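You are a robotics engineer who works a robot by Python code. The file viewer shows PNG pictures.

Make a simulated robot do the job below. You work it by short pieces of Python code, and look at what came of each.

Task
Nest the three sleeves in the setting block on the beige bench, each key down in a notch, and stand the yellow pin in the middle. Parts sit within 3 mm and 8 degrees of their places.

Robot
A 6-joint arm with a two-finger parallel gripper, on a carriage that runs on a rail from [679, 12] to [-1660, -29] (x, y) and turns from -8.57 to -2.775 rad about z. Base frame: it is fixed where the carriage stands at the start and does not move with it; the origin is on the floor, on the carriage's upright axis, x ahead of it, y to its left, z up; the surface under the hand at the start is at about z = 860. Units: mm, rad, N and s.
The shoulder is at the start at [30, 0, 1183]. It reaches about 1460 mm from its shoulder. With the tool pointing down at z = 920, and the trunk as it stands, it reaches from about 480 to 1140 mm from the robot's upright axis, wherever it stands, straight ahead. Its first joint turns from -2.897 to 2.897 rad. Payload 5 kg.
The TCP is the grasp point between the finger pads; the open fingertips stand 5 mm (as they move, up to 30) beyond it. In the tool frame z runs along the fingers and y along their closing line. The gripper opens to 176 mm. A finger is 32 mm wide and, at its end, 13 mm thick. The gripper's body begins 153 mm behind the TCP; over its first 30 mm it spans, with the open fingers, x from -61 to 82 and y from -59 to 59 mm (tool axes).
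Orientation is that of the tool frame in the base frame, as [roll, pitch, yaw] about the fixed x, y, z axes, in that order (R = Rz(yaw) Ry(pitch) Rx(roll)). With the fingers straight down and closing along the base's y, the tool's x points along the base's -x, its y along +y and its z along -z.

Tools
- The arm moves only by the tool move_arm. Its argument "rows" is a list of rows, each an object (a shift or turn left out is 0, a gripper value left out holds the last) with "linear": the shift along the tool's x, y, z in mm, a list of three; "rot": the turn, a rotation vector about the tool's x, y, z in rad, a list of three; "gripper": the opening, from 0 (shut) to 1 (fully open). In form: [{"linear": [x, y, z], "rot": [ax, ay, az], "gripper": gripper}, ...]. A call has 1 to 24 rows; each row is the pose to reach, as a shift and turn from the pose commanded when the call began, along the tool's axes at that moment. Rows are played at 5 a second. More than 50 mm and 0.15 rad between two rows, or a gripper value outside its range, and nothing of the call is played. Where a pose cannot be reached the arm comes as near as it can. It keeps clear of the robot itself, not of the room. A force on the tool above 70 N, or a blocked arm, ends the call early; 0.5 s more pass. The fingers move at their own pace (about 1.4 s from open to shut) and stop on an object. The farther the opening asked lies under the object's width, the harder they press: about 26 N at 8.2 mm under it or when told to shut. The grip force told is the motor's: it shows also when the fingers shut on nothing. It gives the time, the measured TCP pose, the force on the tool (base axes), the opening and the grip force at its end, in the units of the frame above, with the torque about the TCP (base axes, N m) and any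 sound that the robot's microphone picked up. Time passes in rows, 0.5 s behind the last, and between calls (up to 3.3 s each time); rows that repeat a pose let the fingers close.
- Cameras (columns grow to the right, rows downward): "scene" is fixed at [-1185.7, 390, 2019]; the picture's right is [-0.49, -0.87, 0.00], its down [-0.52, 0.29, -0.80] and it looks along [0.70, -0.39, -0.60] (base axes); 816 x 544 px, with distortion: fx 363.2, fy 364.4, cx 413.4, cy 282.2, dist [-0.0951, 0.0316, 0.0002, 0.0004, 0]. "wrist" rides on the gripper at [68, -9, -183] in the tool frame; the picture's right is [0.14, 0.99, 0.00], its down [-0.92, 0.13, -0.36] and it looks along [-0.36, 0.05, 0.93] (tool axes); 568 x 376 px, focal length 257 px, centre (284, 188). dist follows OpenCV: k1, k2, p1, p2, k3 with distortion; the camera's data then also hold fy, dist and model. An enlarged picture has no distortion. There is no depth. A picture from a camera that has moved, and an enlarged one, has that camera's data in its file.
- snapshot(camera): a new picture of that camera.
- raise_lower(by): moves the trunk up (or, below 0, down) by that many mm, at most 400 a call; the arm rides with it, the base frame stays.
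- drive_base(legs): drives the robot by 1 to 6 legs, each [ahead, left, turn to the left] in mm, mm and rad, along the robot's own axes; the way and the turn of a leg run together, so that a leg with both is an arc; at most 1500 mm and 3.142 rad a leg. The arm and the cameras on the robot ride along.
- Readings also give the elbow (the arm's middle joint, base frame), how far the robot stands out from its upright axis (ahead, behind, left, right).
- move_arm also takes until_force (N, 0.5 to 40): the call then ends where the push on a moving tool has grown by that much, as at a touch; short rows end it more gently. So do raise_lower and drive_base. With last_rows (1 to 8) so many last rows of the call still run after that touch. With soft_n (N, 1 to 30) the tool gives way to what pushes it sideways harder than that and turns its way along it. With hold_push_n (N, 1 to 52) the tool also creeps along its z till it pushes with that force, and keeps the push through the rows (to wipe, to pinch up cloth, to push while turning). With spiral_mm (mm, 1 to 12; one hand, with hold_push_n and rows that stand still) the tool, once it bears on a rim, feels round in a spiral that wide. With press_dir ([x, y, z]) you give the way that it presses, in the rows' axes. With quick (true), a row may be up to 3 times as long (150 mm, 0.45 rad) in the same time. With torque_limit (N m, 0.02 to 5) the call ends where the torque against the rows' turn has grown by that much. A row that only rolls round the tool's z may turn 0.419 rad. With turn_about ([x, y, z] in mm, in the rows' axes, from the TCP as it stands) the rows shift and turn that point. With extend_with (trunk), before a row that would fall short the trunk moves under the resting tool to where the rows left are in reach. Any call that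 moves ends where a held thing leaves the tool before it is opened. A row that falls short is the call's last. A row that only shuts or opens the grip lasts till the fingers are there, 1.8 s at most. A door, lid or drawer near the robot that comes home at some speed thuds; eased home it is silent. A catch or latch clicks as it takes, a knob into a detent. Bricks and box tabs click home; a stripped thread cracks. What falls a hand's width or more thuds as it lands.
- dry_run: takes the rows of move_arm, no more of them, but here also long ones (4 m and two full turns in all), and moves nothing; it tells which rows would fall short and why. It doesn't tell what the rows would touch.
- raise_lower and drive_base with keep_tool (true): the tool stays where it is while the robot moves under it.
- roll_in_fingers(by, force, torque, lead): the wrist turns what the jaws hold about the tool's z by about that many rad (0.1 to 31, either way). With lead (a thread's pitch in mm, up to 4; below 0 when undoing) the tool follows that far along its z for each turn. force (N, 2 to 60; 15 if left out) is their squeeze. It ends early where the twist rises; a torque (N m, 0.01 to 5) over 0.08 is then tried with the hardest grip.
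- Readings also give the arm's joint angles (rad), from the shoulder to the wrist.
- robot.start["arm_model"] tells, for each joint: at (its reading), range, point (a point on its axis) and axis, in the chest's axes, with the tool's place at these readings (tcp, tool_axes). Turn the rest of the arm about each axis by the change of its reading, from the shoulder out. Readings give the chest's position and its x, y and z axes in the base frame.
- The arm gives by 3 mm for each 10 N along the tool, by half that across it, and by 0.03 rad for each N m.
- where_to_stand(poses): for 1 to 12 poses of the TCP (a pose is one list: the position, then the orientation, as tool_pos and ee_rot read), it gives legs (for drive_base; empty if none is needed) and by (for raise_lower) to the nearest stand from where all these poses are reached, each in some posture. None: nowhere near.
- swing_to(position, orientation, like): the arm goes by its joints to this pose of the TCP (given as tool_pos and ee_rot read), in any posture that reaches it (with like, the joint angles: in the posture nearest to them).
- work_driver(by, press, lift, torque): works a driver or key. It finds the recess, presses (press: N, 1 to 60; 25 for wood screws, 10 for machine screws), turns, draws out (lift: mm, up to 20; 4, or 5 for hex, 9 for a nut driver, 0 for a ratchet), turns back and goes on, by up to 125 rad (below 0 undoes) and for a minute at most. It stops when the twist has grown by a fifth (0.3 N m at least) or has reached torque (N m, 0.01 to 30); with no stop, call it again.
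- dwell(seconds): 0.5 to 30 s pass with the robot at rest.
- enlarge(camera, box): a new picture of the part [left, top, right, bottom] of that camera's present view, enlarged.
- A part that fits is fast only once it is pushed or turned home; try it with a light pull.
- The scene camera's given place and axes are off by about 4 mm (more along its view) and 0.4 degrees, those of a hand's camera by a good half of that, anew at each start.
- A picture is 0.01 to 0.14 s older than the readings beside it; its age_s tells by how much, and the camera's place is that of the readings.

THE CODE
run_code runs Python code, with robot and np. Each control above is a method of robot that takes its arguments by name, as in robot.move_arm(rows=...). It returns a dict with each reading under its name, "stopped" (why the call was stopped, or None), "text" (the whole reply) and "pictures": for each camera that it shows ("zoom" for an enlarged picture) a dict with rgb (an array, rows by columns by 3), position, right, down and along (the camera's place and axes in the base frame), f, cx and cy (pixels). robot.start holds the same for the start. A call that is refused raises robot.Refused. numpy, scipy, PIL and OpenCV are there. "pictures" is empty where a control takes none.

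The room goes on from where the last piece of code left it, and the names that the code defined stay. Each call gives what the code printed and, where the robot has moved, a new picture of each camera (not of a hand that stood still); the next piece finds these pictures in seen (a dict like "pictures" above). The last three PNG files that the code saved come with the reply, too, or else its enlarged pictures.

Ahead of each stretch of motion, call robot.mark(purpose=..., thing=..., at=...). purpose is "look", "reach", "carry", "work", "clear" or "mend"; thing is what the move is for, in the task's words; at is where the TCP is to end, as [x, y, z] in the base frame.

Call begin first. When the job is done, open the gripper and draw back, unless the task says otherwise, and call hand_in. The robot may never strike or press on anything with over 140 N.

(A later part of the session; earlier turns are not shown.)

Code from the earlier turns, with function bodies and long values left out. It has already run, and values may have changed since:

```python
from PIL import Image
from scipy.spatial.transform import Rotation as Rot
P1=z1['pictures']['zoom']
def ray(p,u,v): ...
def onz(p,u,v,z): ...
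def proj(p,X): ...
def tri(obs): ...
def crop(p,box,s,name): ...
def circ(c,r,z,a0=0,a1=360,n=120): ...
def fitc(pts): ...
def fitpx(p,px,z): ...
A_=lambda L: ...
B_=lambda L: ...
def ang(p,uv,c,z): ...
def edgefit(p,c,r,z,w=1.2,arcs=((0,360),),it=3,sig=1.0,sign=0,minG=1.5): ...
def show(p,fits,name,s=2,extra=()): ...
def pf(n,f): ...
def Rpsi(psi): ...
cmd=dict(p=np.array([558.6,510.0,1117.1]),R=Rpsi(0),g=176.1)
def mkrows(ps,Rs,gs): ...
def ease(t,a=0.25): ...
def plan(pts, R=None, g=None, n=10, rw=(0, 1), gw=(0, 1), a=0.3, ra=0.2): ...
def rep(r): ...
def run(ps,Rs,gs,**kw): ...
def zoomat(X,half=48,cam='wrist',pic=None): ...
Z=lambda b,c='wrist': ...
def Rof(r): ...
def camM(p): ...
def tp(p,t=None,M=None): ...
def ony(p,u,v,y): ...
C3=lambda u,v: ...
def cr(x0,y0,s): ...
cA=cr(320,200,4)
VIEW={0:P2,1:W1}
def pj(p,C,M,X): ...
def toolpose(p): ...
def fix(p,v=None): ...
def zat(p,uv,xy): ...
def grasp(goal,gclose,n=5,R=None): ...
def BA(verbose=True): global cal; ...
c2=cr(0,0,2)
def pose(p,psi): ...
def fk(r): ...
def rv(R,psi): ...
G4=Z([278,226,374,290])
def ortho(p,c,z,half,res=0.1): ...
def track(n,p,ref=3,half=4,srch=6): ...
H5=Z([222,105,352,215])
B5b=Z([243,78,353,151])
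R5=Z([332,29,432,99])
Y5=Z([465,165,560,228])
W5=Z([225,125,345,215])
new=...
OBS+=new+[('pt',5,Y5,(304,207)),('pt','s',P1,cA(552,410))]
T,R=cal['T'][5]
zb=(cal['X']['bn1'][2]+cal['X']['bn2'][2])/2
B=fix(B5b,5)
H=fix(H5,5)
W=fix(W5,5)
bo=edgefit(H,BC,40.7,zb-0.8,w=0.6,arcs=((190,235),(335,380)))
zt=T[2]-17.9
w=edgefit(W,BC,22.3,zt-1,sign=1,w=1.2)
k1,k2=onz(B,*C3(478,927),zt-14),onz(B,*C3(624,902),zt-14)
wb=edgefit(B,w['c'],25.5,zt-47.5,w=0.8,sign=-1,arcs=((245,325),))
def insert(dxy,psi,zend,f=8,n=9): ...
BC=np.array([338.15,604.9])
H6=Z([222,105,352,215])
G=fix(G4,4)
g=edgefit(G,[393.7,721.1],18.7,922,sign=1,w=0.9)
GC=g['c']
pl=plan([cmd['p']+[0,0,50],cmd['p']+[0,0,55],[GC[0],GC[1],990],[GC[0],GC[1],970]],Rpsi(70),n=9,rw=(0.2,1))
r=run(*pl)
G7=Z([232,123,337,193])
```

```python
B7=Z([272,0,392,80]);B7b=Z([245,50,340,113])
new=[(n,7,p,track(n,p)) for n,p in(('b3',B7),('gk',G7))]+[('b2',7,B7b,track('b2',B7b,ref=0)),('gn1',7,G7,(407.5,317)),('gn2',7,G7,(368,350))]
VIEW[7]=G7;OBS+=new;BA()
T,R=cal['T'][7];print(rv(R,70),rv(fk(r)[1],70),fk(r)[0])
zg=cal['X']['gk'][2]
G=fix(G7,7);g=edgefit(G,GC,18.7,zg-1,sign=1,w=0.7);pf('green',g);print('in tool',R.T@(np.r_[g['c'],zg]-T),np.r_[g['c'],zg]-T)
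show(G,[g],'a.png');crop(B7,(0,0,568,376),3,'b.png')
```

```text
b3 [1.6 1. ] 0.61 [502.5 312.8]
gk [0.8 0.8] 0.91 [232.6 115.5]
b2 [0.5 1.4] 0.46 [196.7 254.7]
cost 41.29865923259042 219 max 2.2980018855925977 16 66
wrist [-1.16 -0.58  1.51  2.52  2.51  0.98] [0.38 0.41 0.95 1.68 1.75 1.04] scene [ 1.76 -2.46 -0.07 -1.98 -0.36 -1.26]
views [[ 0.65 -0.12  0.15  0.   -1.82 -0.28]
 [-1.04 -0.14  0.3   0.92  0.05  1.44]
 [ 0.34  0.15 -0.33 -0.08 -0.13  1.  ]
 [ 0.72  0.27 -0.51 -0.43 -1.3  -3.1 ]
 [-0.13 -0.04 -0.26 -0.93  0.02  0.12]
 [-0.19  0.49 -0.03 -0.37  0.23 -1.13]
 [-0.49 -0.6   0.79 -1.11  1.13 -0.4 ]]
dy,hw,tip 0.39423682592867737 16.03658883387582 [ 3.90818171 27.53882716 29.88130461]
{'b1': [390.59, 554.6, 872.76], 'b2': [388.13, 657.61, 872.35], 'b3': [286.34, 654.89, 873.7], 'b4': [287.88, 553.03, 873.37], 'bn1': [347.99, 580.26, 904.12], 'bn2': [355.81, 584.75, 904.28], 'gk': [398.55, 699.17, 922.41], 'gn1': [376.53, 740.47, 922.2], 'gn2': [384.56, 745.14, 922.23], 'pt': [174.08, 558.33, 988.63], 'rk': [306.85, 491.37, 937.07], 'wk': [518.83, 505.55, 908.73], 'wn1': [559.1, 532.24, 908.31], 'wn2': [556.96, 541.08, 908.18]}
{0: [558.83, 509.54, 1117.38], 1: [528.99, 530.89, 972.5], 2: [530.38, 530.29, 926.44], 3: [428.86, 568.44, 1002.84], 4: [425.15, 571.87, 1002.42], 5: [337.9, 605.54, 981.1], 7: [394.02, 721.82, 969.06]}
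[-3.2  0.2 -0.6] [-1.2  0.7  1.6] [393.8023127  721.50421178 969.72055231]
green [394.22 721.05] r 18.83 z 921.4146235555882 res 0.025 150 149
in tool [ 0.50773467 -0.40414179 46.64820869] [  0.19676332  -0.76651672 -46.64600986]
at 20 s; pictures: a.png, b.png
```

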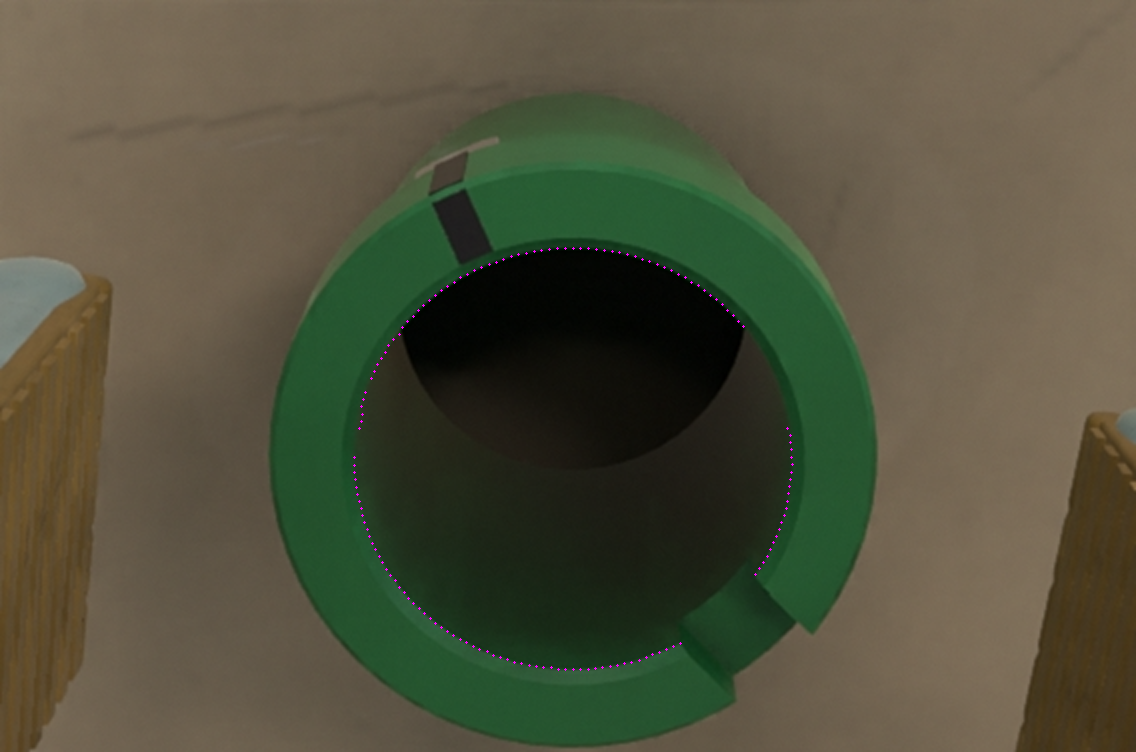

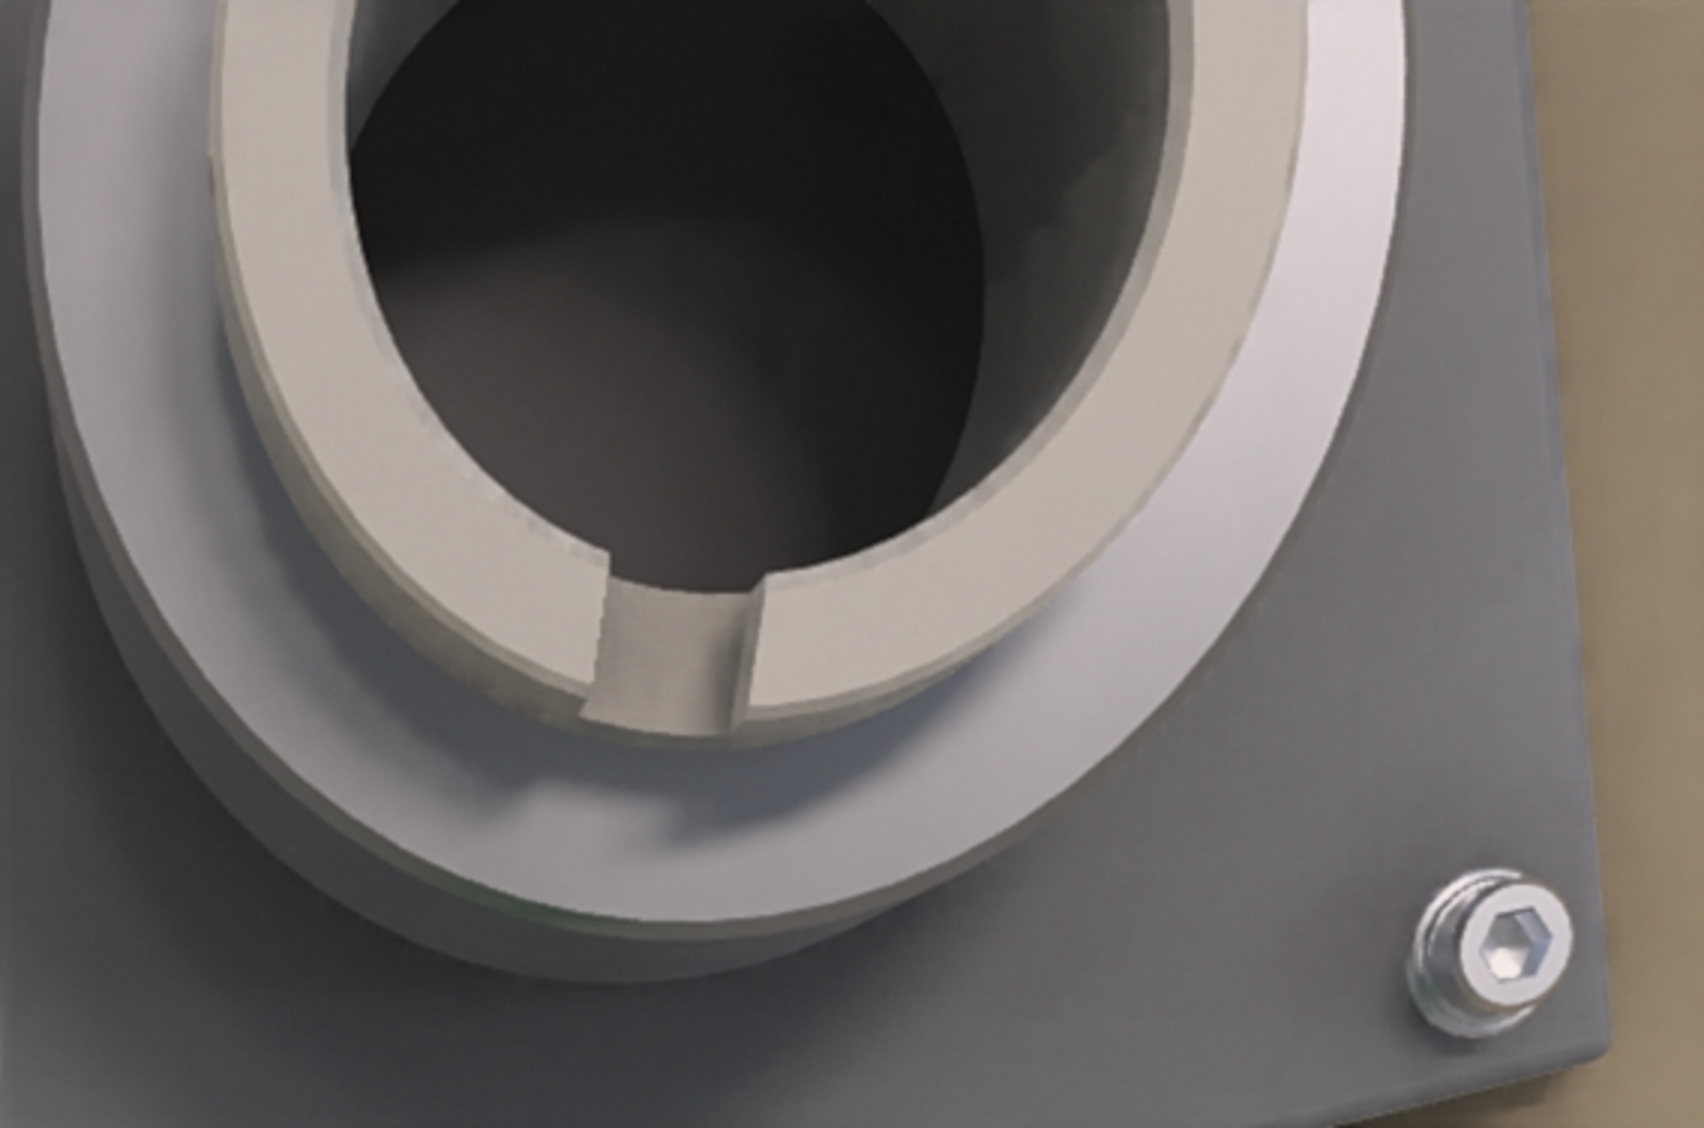

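```python
OBS=[o for o in OBS if not(o[1]==7 and o[0] in('b2','b3','gk'))]+[('b3',7,B7,C3(1515,944)),('gk',7,G7,c2(463,227))];BA()
B=fix(B7,7);zw=cal['X']['bn1'][2]+14
wc,wr,e=fitpx(B,[C3(*q) for q in[(222,150),(260,370),(400,570),(593,683),(750,706),(900,670),(1100,520),(1250,290),(1303,60)]],zw);print(wc,wr,e)
print('white notch',[ang(B,C3(*q),wc,zw) for q in[(593,683),(750,706),(608,563),(766,582)]])
G=fix(G7,7);zg=cal['X']['gk'][2];g=edgefit(G,GC,18.7,zg-1,sign=1,w=0.7);pf('green',g);print(ang(G,c2(463,227),g['c'],zg),ang(G,(407.5,317),g['c'],zg),ang(G,(368,350),g['c'],zg))
goal=cmd['p']+[0.2,-0.7,-27.6]
robot.mark(purpose='reach',thing='green sleeve',at=goal.tolist())
r=grasp(goal,41,n=4);r8=r
G8=Z([225,125,345,215]);S8=Z([160,280,240,345],'scene')
```

```text
cost 38.167414945142006 217 max 2.1238700288599475 89 65
wrist [-1.09 -0.8   1.52  1.58  2.02  0.69] [0.38 0.41 0.96 1.68 1.72 1.04] scene [ 1.59 -2.93 -1.16 -1.04 -0.85 -1.57]
views [[ 0.57 -0.23  0.17 -0.13 -1.75 -0.3 ]
 [-1.06 -0.15  0.32  0.89 -0.2   1.32]
 [ 0.32  0.21 -0.28  0.04 -0.58  0.93]
 [ 0.78  0.24 -0.53 -0.39 -0.87 -3.31]
 [-0.08 -0.07 -0.27 -0.89  0.42 -0.08]
 [-0.18  0.49  0.12 -0.08  0.4  -1.1 ]
 [-0.51 -0.43  0.46 -1.6   1.5   0.17]]
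dy,hw,tip 0.37931878791785845 16.03490046503464 [ 3.82995415 27.42316254 29.76802497]
{'b1': [390.54, 554.7, 872.73], 'b2': [388.5, 657.17, 873.35], 'b3': [286.02, 655.25, 873.45], 'b4': [287.81, 553.1, 873.53], 'bn1': [347.95, 580.33, 904.18], 'bn2': [355.77, 584.81, 904.34], 'gk': [398.61, 698.9, 922.91], 'gn1': [376.52, 740.43, 922.49], 'gn2': [384.55, 745.06, 922.58], 'pt': [173.92, 558.31, 988.78], 'rk': [306.85, 491.39, 937.12], 'wk': [518.84, 505.58, 908.86], 'wn1': [559.09, 532.26, 908.49], 'wn2': [556.95, 541.1, 908.36]}
{0: [558.75, 509.44, 1117.4], 1: [528.97, 530.89, 972.52], 2: [530.36, 530.34, 926.49], 3: [428.92, 568.41, 1002.83], 4: [425.21, 571.84, 1002.41], 5: [337.91, 605.54, 981.25], 7: [393.99, 721.99, 968.73]}
[338.22791783 604.99704668] 29.2460352110909 0.25841949249437135
white notch [(np.float64(63.0), np.float64(29.2)), (np.float64(80.7), np.float64(29.4)), (np.float64(60.6), np.float64(23.3)), (np.float64(82.8), np.float64(23.3))]
green [394.13 721.02] r 18.77 z 921.9123597400533 res 0.025 150 149
(np.float64(-78.3), np.float64(22.6)) (np.float64(132.5), np.float64(26.1)) (np.float64(112.1), np.float64(25.8))
{'stopped': None, 'time': 21.8, 'tool_pos': [395.5, 719.6, 942.5], 'ee_rot': [3.14, 0.001, -1.92], 'wrist_force': [-0.1, 0.4, 0.8], 'ft_torque': [-0.01, -0.01, 0.01], 'opening': 50.9, 'finger_force': 25.2, 'joint angles': [-0.375, 0.754, 0.0, 1.752, -0.002, 0.635, -0.14], 'chest position': [0.2, -0.7, 1183.0]}
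cmd [394.02 720.14 942.4 ] ["joints allow a turn about the tool's z of: [3.142, -2.793]"]
at 22 s; pictures: scene, wrist, 067_zoom.png, 068_zoom.png
```

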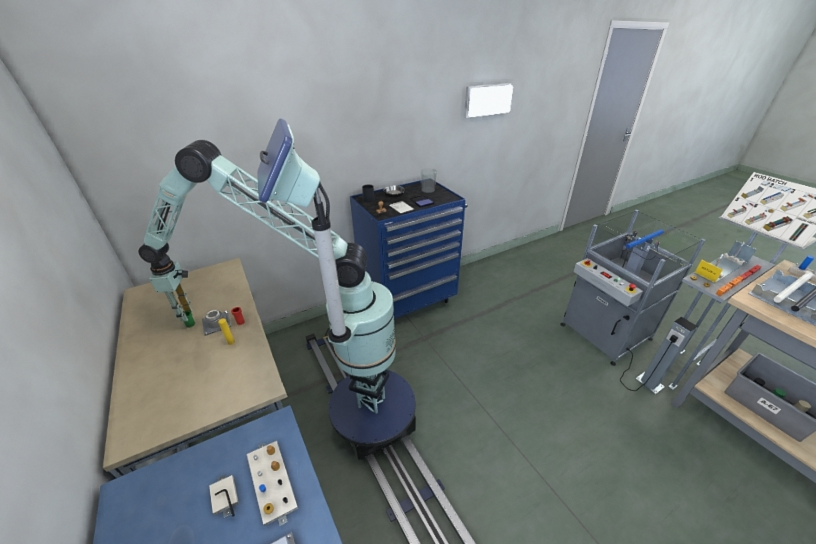

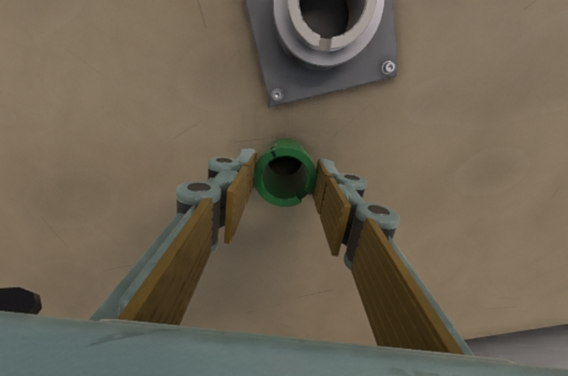

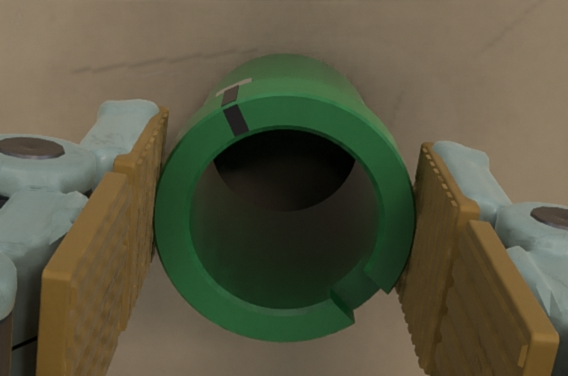

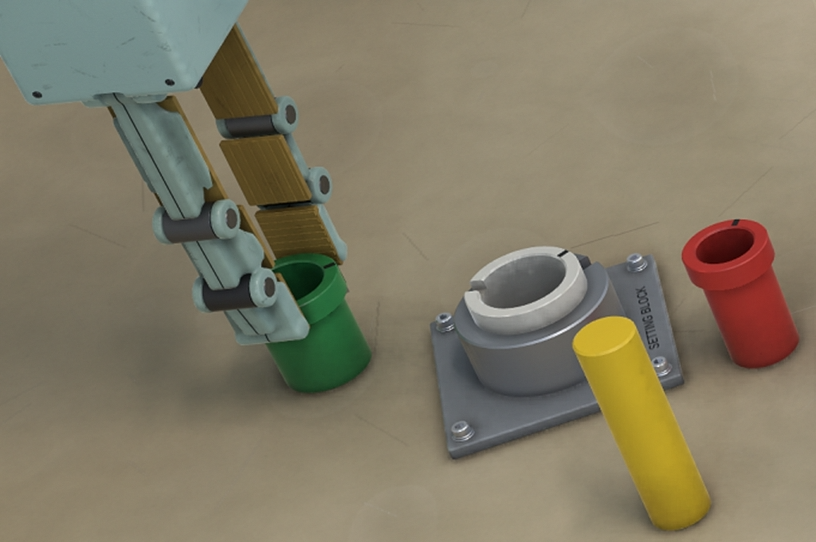

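```python
T,R=toolpose(G8);G=fix(G8);g=edgefit(G,[394.1,721],18.77,T[2]-18.8-1,sign=1,w=0.9);pf('green',g)
goff=R.T@(np.r_[g['c'],T[2]-18.8]-T);print(T,goff)
goal=np.r_[BC-(Rpsi(220.1)@goff)[:2],1010.5]
pl=plan([cmd['p']+[0,0,85],cmd['p']+[-10,-20,95],goal+[0,0,28],goal],Rpsi(220.1),n=22,rw=(0.08,1),ra=0.12)
print(np.round(pl[0]).tolist(),robot.dry_run(rows=mkrows(*pl))['text'])
robot.mark(purpose='carry',thing='green sleeve',at=[goal[0],goal[1],951])
r=run(*pl);r9=r
H9=Z([222,105,352,215]);S9=Z([180,275,260,340],'scene');G9=Z([225,125,345,215]);B9=Z([238,100,334,164])
crop(H9,(0,0,568,376),2,'a.png');crop(B9,(0,0,568,376),3,'b.png');Image.fromarray(S9['rgb']).save('c.png')
```

```text
green [394.82 721.09] r 19.24 z 921.6584752179014 res 0.085 157 117
[394.51180336 719.98153659 941.45847522] [-1.15558805  0.10805887 18.79936465]
[[394.0, 720.0, 943.0], [394.0, 720.0, 946.0], [394.0, 720.0, 951.0], [394.0, 720.0, 958.0], [394.0, 719.0, 966.0], [393.0, 718.0, 977.0], [392.0, 716.0, 989.0], [390.0, 711.0, 1000.0], [387.0, 705.0, 1011.0], [382.0, 696.0, 1019.0], [377.0, 686.0, 1024.0], [372.0, 675.0, 1028.0], [367.0, 664.0, 1030.0], [361.0, 652.0, 1031.0], [356.0, 641.0, 1030.0], [351.0, 630.0, 1028.0], [346.0, 621.0, 1026.0], [343.0, 614.0, 1022.0], [340.0, 609.0, 1018.0], [339.0, 606.0, 1014.0], [339.0, 606.0, 1011.0], [339.0, 606.0, 1010.0]] every row is in reach
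{'stopped': None, 'time': 26.5, 'tool_pos': [339.2, 607.6, 1009.2], 'ee_rot': [3.141, -0.001, 0.695], 'wrist_force': [-0.3, 0.4, -0.3], 'ft_torque': [-0.04, 0.02, 0.01], 'opening': 50.9, 'finger_force': 25.1, 'joint angles': [-0.368, 0.546, 0.0, 2.028, 0.002, 0.567, -2.761], 'chest position': [0.3, -0.5, 1183.0]}
cmd [ 338.96  605.73 1010.5 ] ["joints allow a turn about the tool's z of: [5.76, -0.175]"]
at 27 s; pictures: scene, wrist, a.png, b.png, c.png
```

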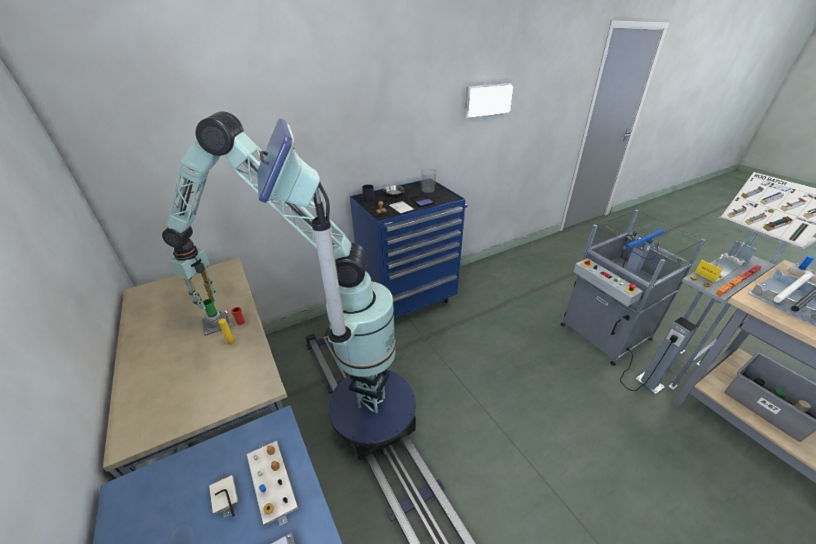

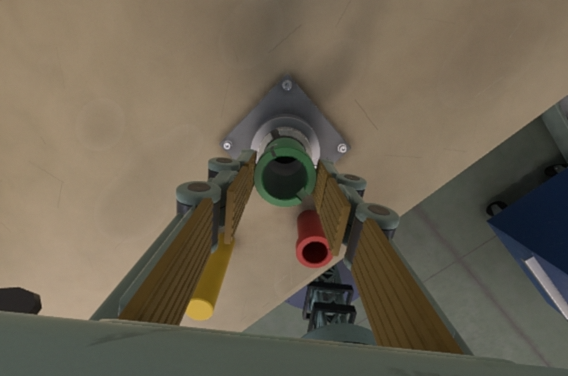

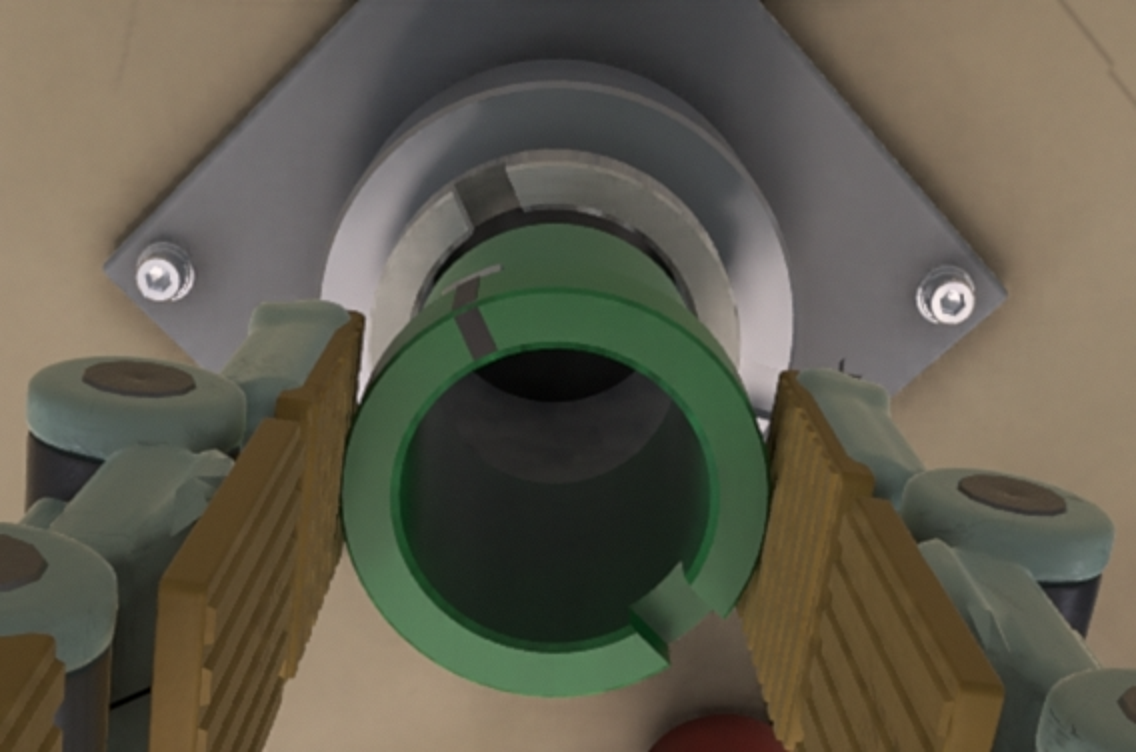

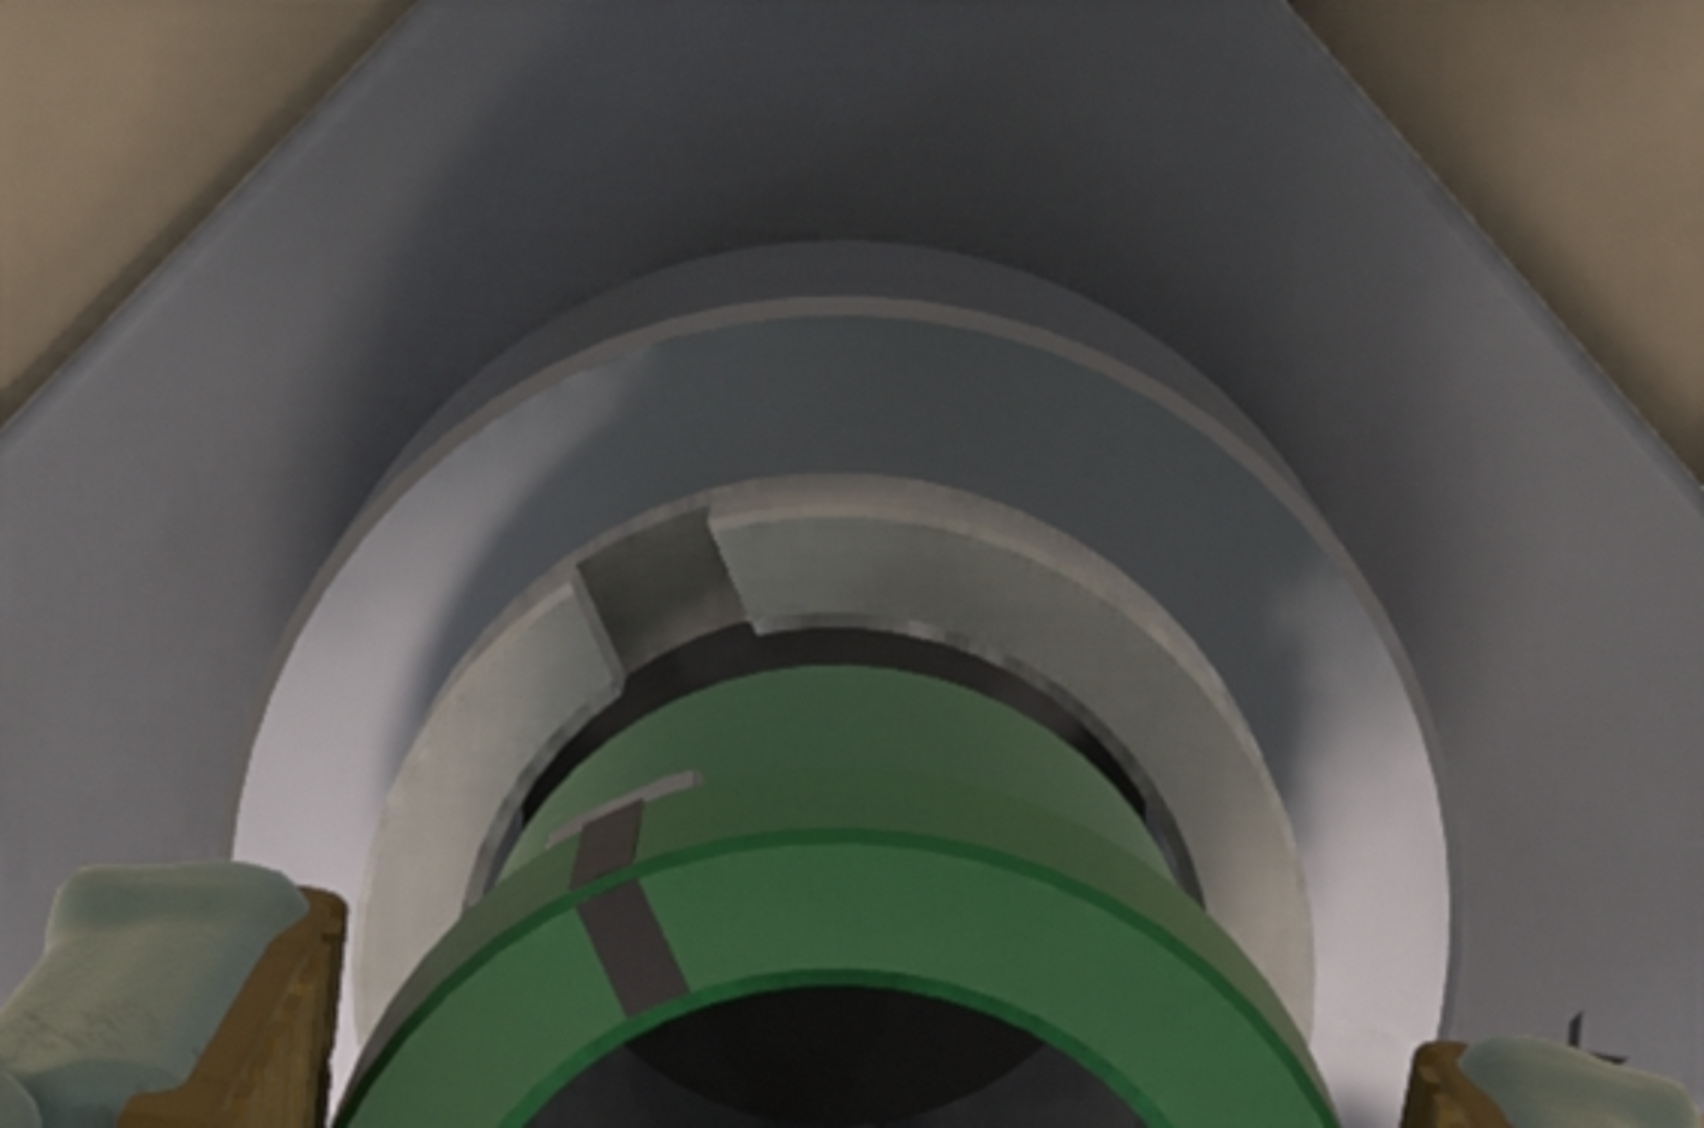

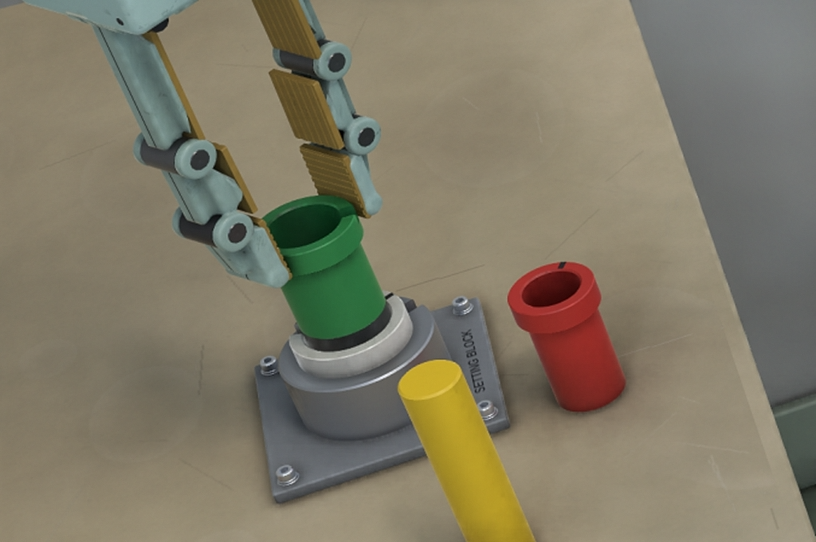

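```python
B9b=Z([240,55,335,118]);R9=Z([266,206,361,269]);Y9=Z([160,265,255,328])
VIEW[9]=H9
new=[('b3',9,H9,c2(158,278)),('b1',9,H9,c2(952,302)),('rk',9,R9,track('rk',R9,ref=5,half=3,srch=3))]
print(proj(fix(B9b),cal['X']['b2']),proj(fix(Y9),cal['X']['pt']))
Image.fromarray(np.vstack([np.hstack([B9b['rgb'],R9['rgb']]),np.hstack([Y9['rgb'],G9['rgb']])])).save('a.png')
```

```text
rk [-1.1  1.2] 0.44 [384.3 256.6]
[[286.9649479  179.13573567]] [[229.71692071 272.73164454]]
at 27 s; pictures: a.png
```

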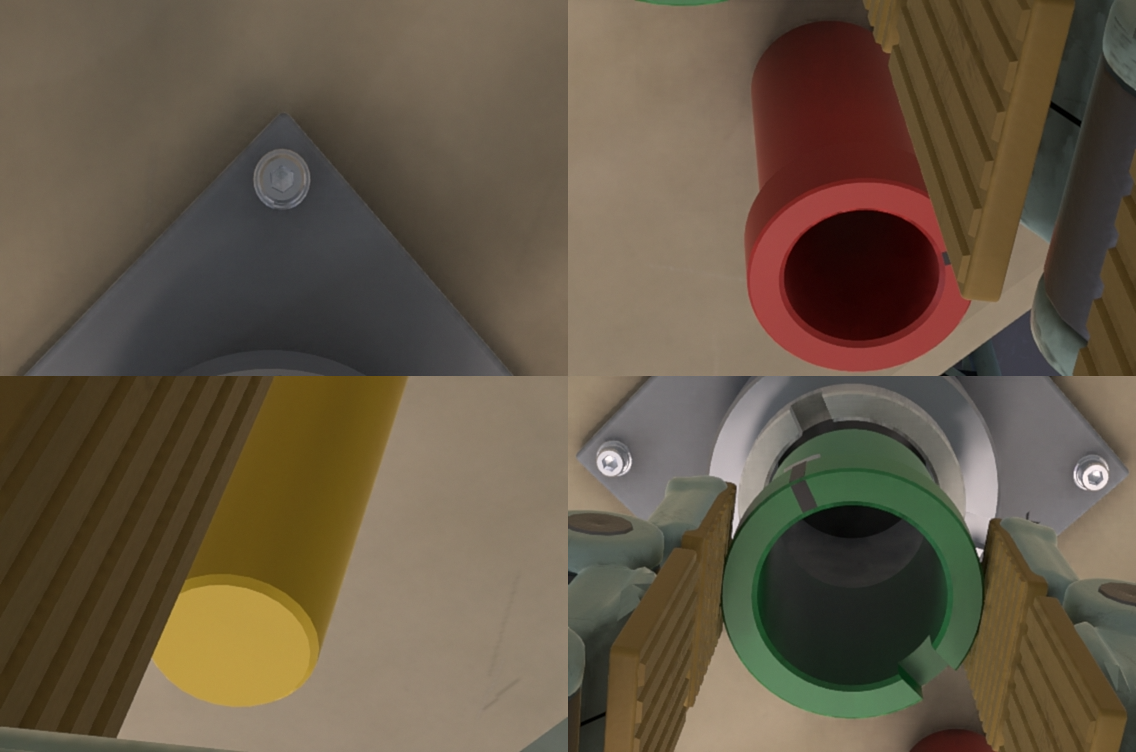

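```python
OBS+=new[:2]+[('b2',9,B9b,(281.5,177)),('pt',9,Y9,(231,269))];BA()
T,R=cal['T'][9];print(rv(R,220.1),rv(fk(r)[1],220.1),fk(r)[0])
zb=(cal['X']['bn1'][2]+cal['X']['bn2'][2])/2;zw=zb+14
B=fix(B9,9);G=fix(G9,9)
wc,wr,e=fitpx(B,[C3(*q) for q in[(462,905),(520,773),(615,680),(752,617),(850,613),(1000,647),(1130,760),(1203,900)]],zw);print('white in top',wc,wr,e)
wo=edgefit(B,BC,29.9,zw-0.8,w=0.7,arcs=((-40,-5),(105,130)));pf('white out',wo)
bo=edgefit(B,BC,39.3,zb,w=0.5,arcs=((-25,110),));pf('blk',bo)
for d in (19,19.5):
    zt=T[2]-d
    g=edgefit(G,BC,19.7,zt,sign=1,w=0.5);pf('green top',g)
    print('key',ang(B,C3(633,948),g['c'],zt),'notch',[ang(B,C3(*q),wc,zw) for q in[(570,585),(615,680),(713,527),(752,617)]])
k1,k2=onz(B,*C3(547,838),zt-14),onz(B,*C3(703,780),zt-14);m=(k1+k2)[:2]/2-g['c'];print('key w',np.linalg.norm(k1-k2),np.degrees(np.arctan2(m[1],m[0])))
gb=edgefit(B,g['c'],22,zt-62,w=1,arcs=((-5,100),));pf('green bottom outer',gb)
show(G,[g],'a.png',extra=[circ(g['c'],18.77,zt-63,n=40)]);show(B,[bo,wo,gb],'b.png',extra=[circ(wc,wr,zw,n=60)])
```

```text
cost 41.721541446196596 231 max 2.2852784960733428 93 69
wrist [-0.84 -0.84  1.6   1.32  0.79  0.77] [0.34 0.36 0.95 1.43 1.44 1.03] scene [ 1.39 -3.61 -0.16 -0.73 -0.43 -1.35]
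views [[ 0.42 -0.23  0.22  0.12 -1.05 -0.35]
 [-1.14 -0.1   0.29  0.78 -0.18  1.27]
 [ 0.26  0.28 -0.31 -0.07 -0.57  0.77]
 [ 0.73  0.27 -0.68 -0.31 -0.95 -3.21]
 [-0.12 -0.04 -0.41 -0.81  0.34  0.03]
 [-0.23  0.48 -0.14  0.66 -0.22 -0.9 ]
 [-0.57 -0.33  0.47 -1.47  1.52  0.1 ]
 [ 0.37 -0.24  0.52 -1.59 -0.5  -0.5 ]]
dy,hw,tip 0.3895833505622156 16.03824445889507 [ 3.86504697 27.43349009 29.81535147]
{'b1': [390.47, 554.85, 872.59], 'b2': [388.38, 657.51, 873.07], 'b3': [285.92, 655.48, 873.25], 'b4': [287.83, 553.24, 873.46], 'bn1': [347.93, 580.42, 904.13], 'bn2': [355.74, 584.91, 904.28], 'gk': [398.55, 699.04, 922.9], 'gn1': [376.46, 740.58, 922.51], 'gn2': [384.49, 745.21, 922.61], 'pt': [174.25, 558.19, 988.73], 'rk': [306.88, 491.49, 937.0], 'wk': [518.78, 505.69, 908.76], 'wn1': [559.05, 532.38, 908.37], 'wn2': [556.92, 541.22, 908.25]}
{0: [558.6, 509.43, 1117.44], 1: [528.89, 530.94, 972.49], 2: [530.3, 530.41, 926.46], 3: [428.88, 568.44, 1002.67], 4: [425.16, 571.86, 1002.27], 5: [337.85, 605.52, 980.99], 7: [393.94, 722.1, 968.74], 9: [338.5, 605.99, 1009.0]}
[ 1.1 -0.2 -5.4] [ 0.8  0.8 -5.8] [ 339.26530657  606.06961449 1009.2430264 ]
white in top [337.64633991 605.57960889] 23.242149536499756 0.12989255749661568
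white out [337.85 605.6 ] r 29.59 z 917.4059813465469 res 0.061 31 28
blk [337.76 605.05] r 39.26 z 904.2059813465469 res 0.025 68 67
green top [337.68 604.67] r 19.38 z 989.9981641963353 res 0.123 167 139
key (np.float64(72.9), np.float64(22.9)) notch [(np.float64(80.0), np.float64(29.3)), (np.float64(82.0), np.float64(23.2)), (np.float64(61.8), np.float64(29.1)), (np.float64(59.6), np.float64(23.4))]
green top [337.75 604.74] r 19.35 z 989.4981641963353 res 0.102 166 126
key (np.float64(73.2), np.float64(22.7)) notch [(np.float64(80.0), np.float64(29.3)), (np.float64(82.0), np.float64(23.2)), (np.float64(61.8), np.float64(29.1)), (np.float64(59.6), np.float64(23.4))]
key w 8.021524628478428 71.7394575676422
green bottom outer [337.44 605.08] r 22.23 z 927.4981641963353 res 0.023 53 53
at 27 s; pictures: a.png, b.png
```

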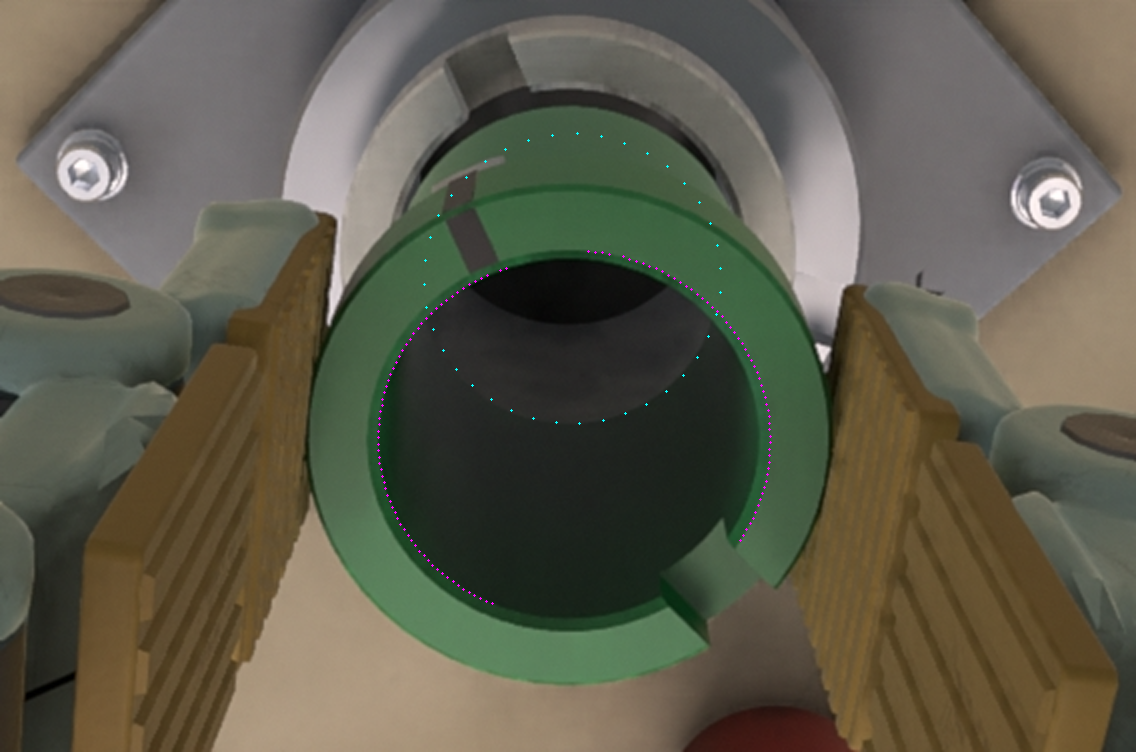

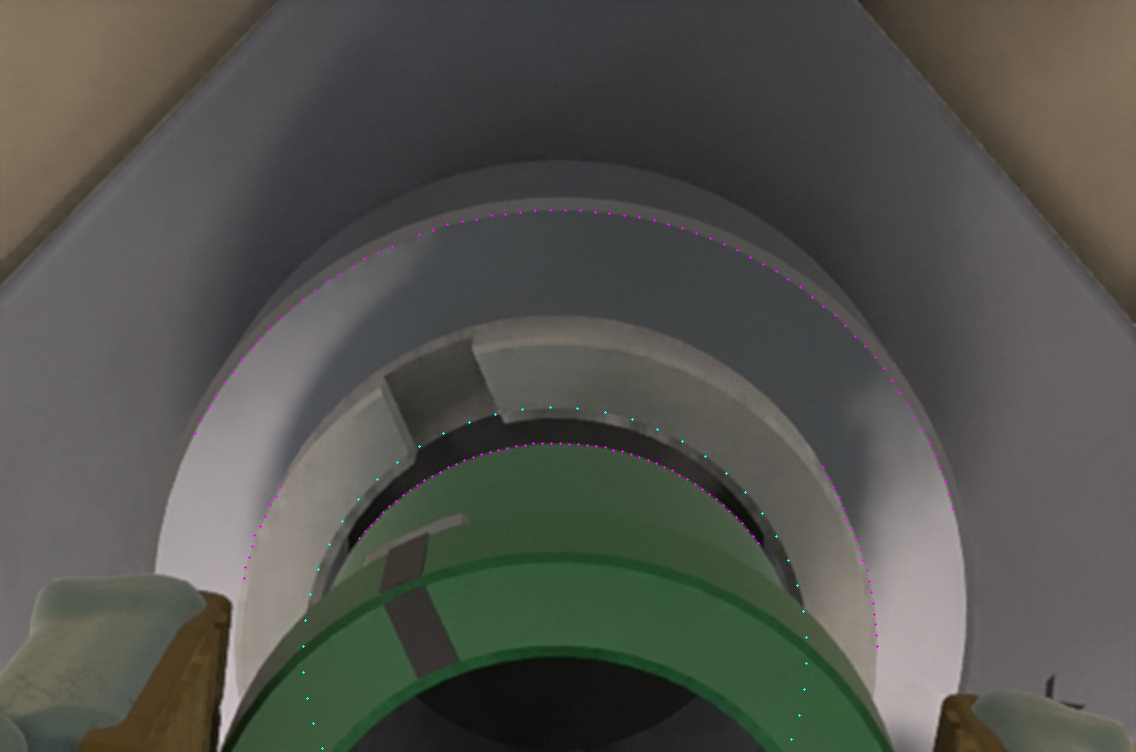

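```python
zt=T[2]-19.2
c,rr_,e=fitpx(G,[c2(*q) for q in[(575,250),(367,440),(770,425),(570,631),(468,276),(700,298)]],zt);print(c,rr_,e)
g=edgefit(G,c,rr_,zt,sign=1,w=0.3,it=1);pf('green top',g)
go=edgefit(G,c,26,zt-0.4,w=0.6,arcs=((140,250),(290,310)));pf('green out',go)
print('key',ang(B,C3(633,948),g['c'],zt),'gnotch',ang(G,c2(708,647),g['c'],zt),ang(G,c2(778,588),g['c'],zt))
k1,k2=onz(B,*C3(547,838),zt-16),onz(B,*C3(697,777),zt-16);m=(k1+k2)[:2]/2-g['c'];print('key w',np.linalg.norm(k1-k2),np.degrees(np.arctan2(m[1],m[0])))
show(G,[g,go],'a.png',extra=[circ(g['c'],18.77,zt-63,n=40),circ(g['c'],21.9,zt-62,n=40)])
```

```text
[337.15690672 604.93959699] 19.891474075010443 0.06319137662863963
green top [337.17 604.99] r 19.92 z 989.7981641963353 res 0.025 168 166
green out [337.25 605.  ] r 26.22 z 989.3981641963353 res 0.026 65 59
key (np.float64(71.5), np.float64(22.7)) gnotch (np.float64(-98.8), np.float64(26.0)) (np.float64(-77.7), np.float64(26.1))
key w 7.869696522482585 71.05380868038137
at 27 s; pictures: a.png
```

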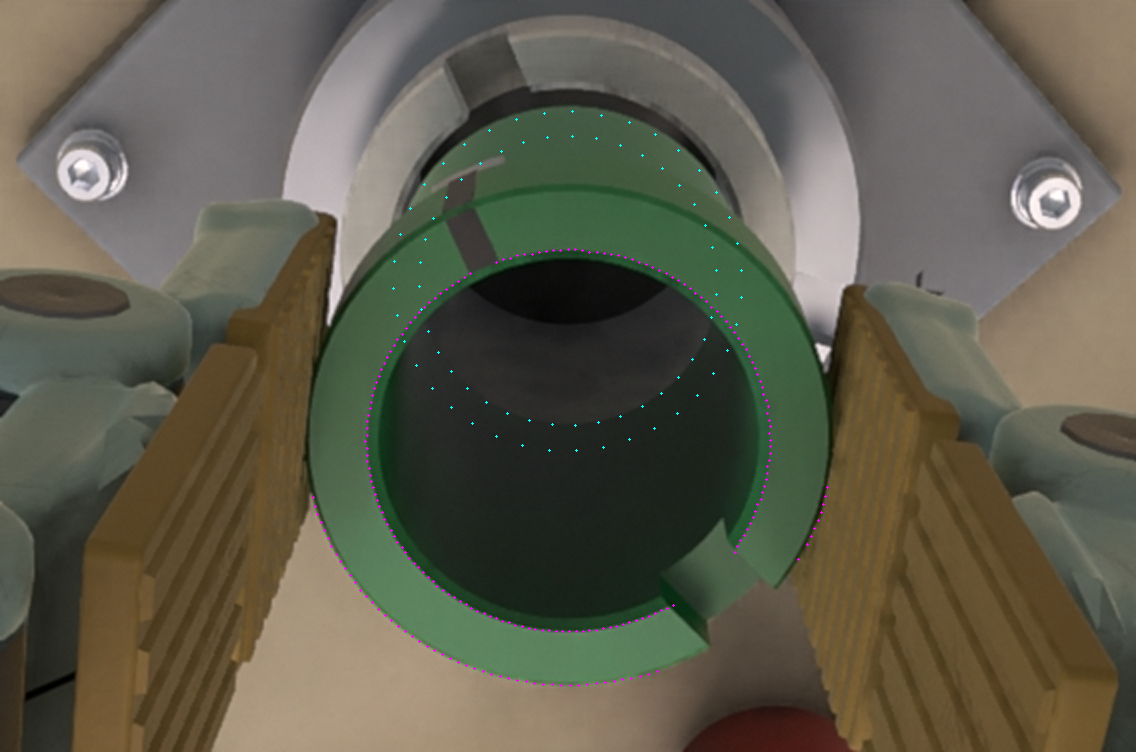

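```python
r=insert([0.35,0.45],219.8,949.5,n=13);r10=r
H10=Z([222,105,352,215]);S10=Z([180,275,260,340],'scene');print(fk(r)[0],toolpose(H10)[0])
```

```text
{'stopped': "stopped in row 13: the force on the tool changed by as much as was asked; the commanded pose now lies on the row's line, as far along as the tool got", 'time': 29.9, 'tool_pos': [339.9, 607.2, 951.0], 'ee_rot': [-3.139, 0.001, 0.693], 'wrist_force': [0.3, 0.3, 0.9], 'ft_torque': [0.0, 0.01, 0.0], 'opening': 50.9, 'finger_force': 24.9, 'joint angles': [-0.367, 0.623, 0.0, 2.051, 0.002, 0.466, -2.761], 'chest position': [0.2, -0.7, 1183.0]}
cmd [339.31 606.18 949.5 ] ["joints allow a turn about the tool's z of: [5.76, -0.175]", "stopped in row 13: the force on the tool changed by as much as was asked; the commanded pose now lies on the row's line, as far along as the tool got"]
[340.5323304  606.87592935 951.74707179] [340.38970092 607.4822513  952.025547  ]
at 30 s; pictures: scene, wrist, 081_zoom.png, 082_zoom.png
```

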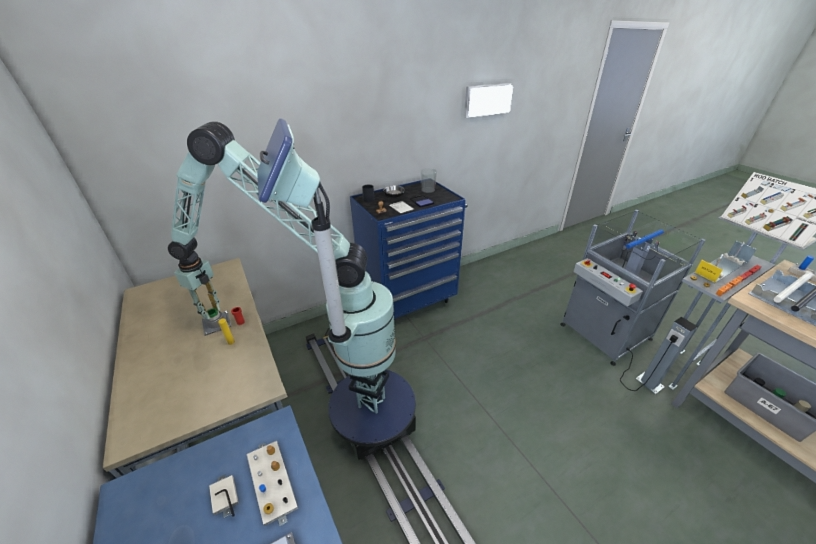

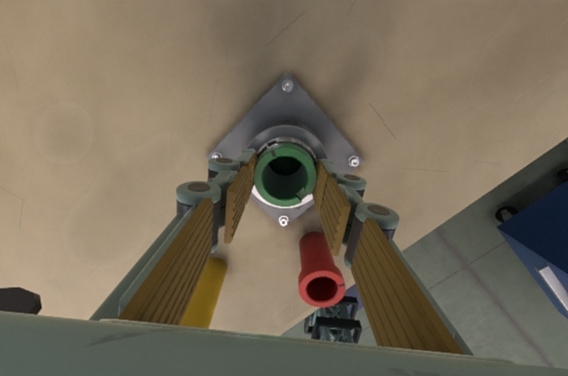

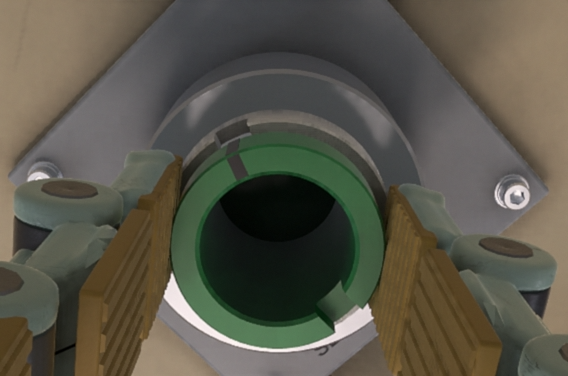

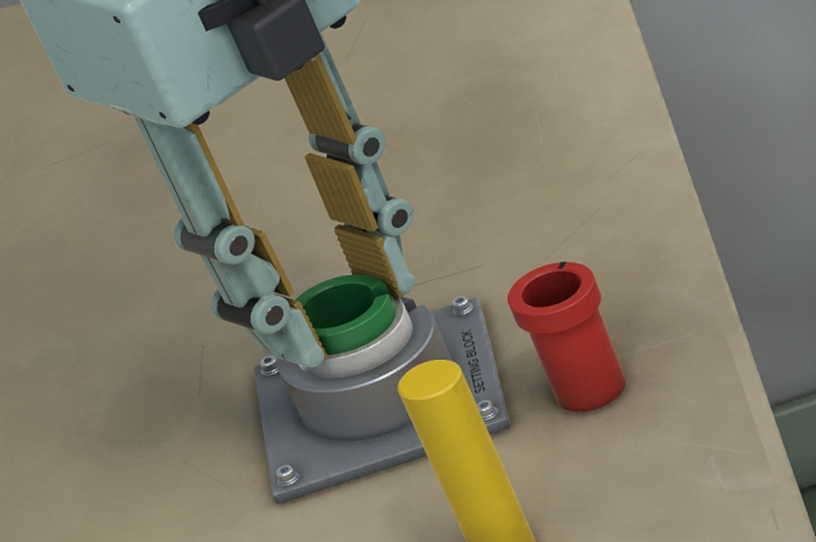

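```python
cmd['p'][2]=952.0
Rr=fix(R5,5);c,rr_,e=fitpx(Rr,[(322,72),(419,170),(201,215),(290,309),(385,255),(248,105)],937);print(c,rr_,e)
rd=edgefit(Rr,c,rr_,937,sign=1,w=0.3,it=1);pf('red',rd);print(ang(Rr,(227,96),rd['c'],937))
RC=rd['c']
robot.mark(purpose='clear',thing='green sleeve',at=cmd['p'].tolist())
r=run([cmd['p']],[cmd['R']],[68])
robot.mark(purpose='reach',thing='red sleeve',at=[RC[0],RC[1],956])
pl=plan([cmd['p']+[0,0,50],cmd['p']+[0,0,55],[RC[0]-.3,RC[1]-.5,1004],[RC[0]-.3,RC[1]-.5,984]],Rpsi(170),n=10,rw=(0.2,1))
print(robot.dry_run(rows=mkrows(*pl))['text'])
r=run(*pl);r11=r
R11=Z([236,130,336,196]);S11=Z([185,275,265,340],'scene')
crop(R11,(0,0,568,376),2,'a.png');Image.fromarray(S11['rgb']).save('c.png')
```

```text
[289.87268398 499.02884549] 15.712857679062063 0.2803263892673076
red [289.78 499.13] r 15.85 z 937 res 0.073 176 149
(np.float64(-24.1), np.float64(18.7))
{'stopped': None, 'time': 30.4, 'tool_pos': [339.9, 607.2, 950.9], 'ee_rot': [-3.139, 0.001, 0.693], 'wrist_force': [-0.2, 1.9, 0.3], 'ft_torque': [0.0, 0.0, 0.02], 'opening': 67.5, 'finger_force': 0.0, 'joint angles': [-0.367, 0.625, 0.0, 2.051, 0.002, 0.466, -2.761], 'chest position': [0.2, -0.7, 1183.0]}
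cmd [339.31 606.18 952.  ] ['mean force: [0.19, -0.1, 0.06]', "joints allow a turn about the tool's z of: [5.76, -0.175]"]
every row is in reach
{'stopped': None, 'time': 32.9, 'tool_pos': [289.2, 500.0, 984.1], 'ee_rot': [-3.138, -0.003, -0.173], 'wrist_force': [-1.1, 0.1, 0.6], 'ft_torque': [0.0, -0.07, -0.02], 'opening': 67.5, 'finger_force': 0.1, 'joint angles': [-0.356, 0.476, 0.0, 2.3, -0.007, 0.361, -1.897], 'chest position': [0.1, -0.8, 1183.1]}
cmd [289.48 498.63 984.  ] ["joints allow a turn about the tool's z of: [4.887, -1.047]"]
at 33 s; pictures: scene, wrist, a.png, c.png
```

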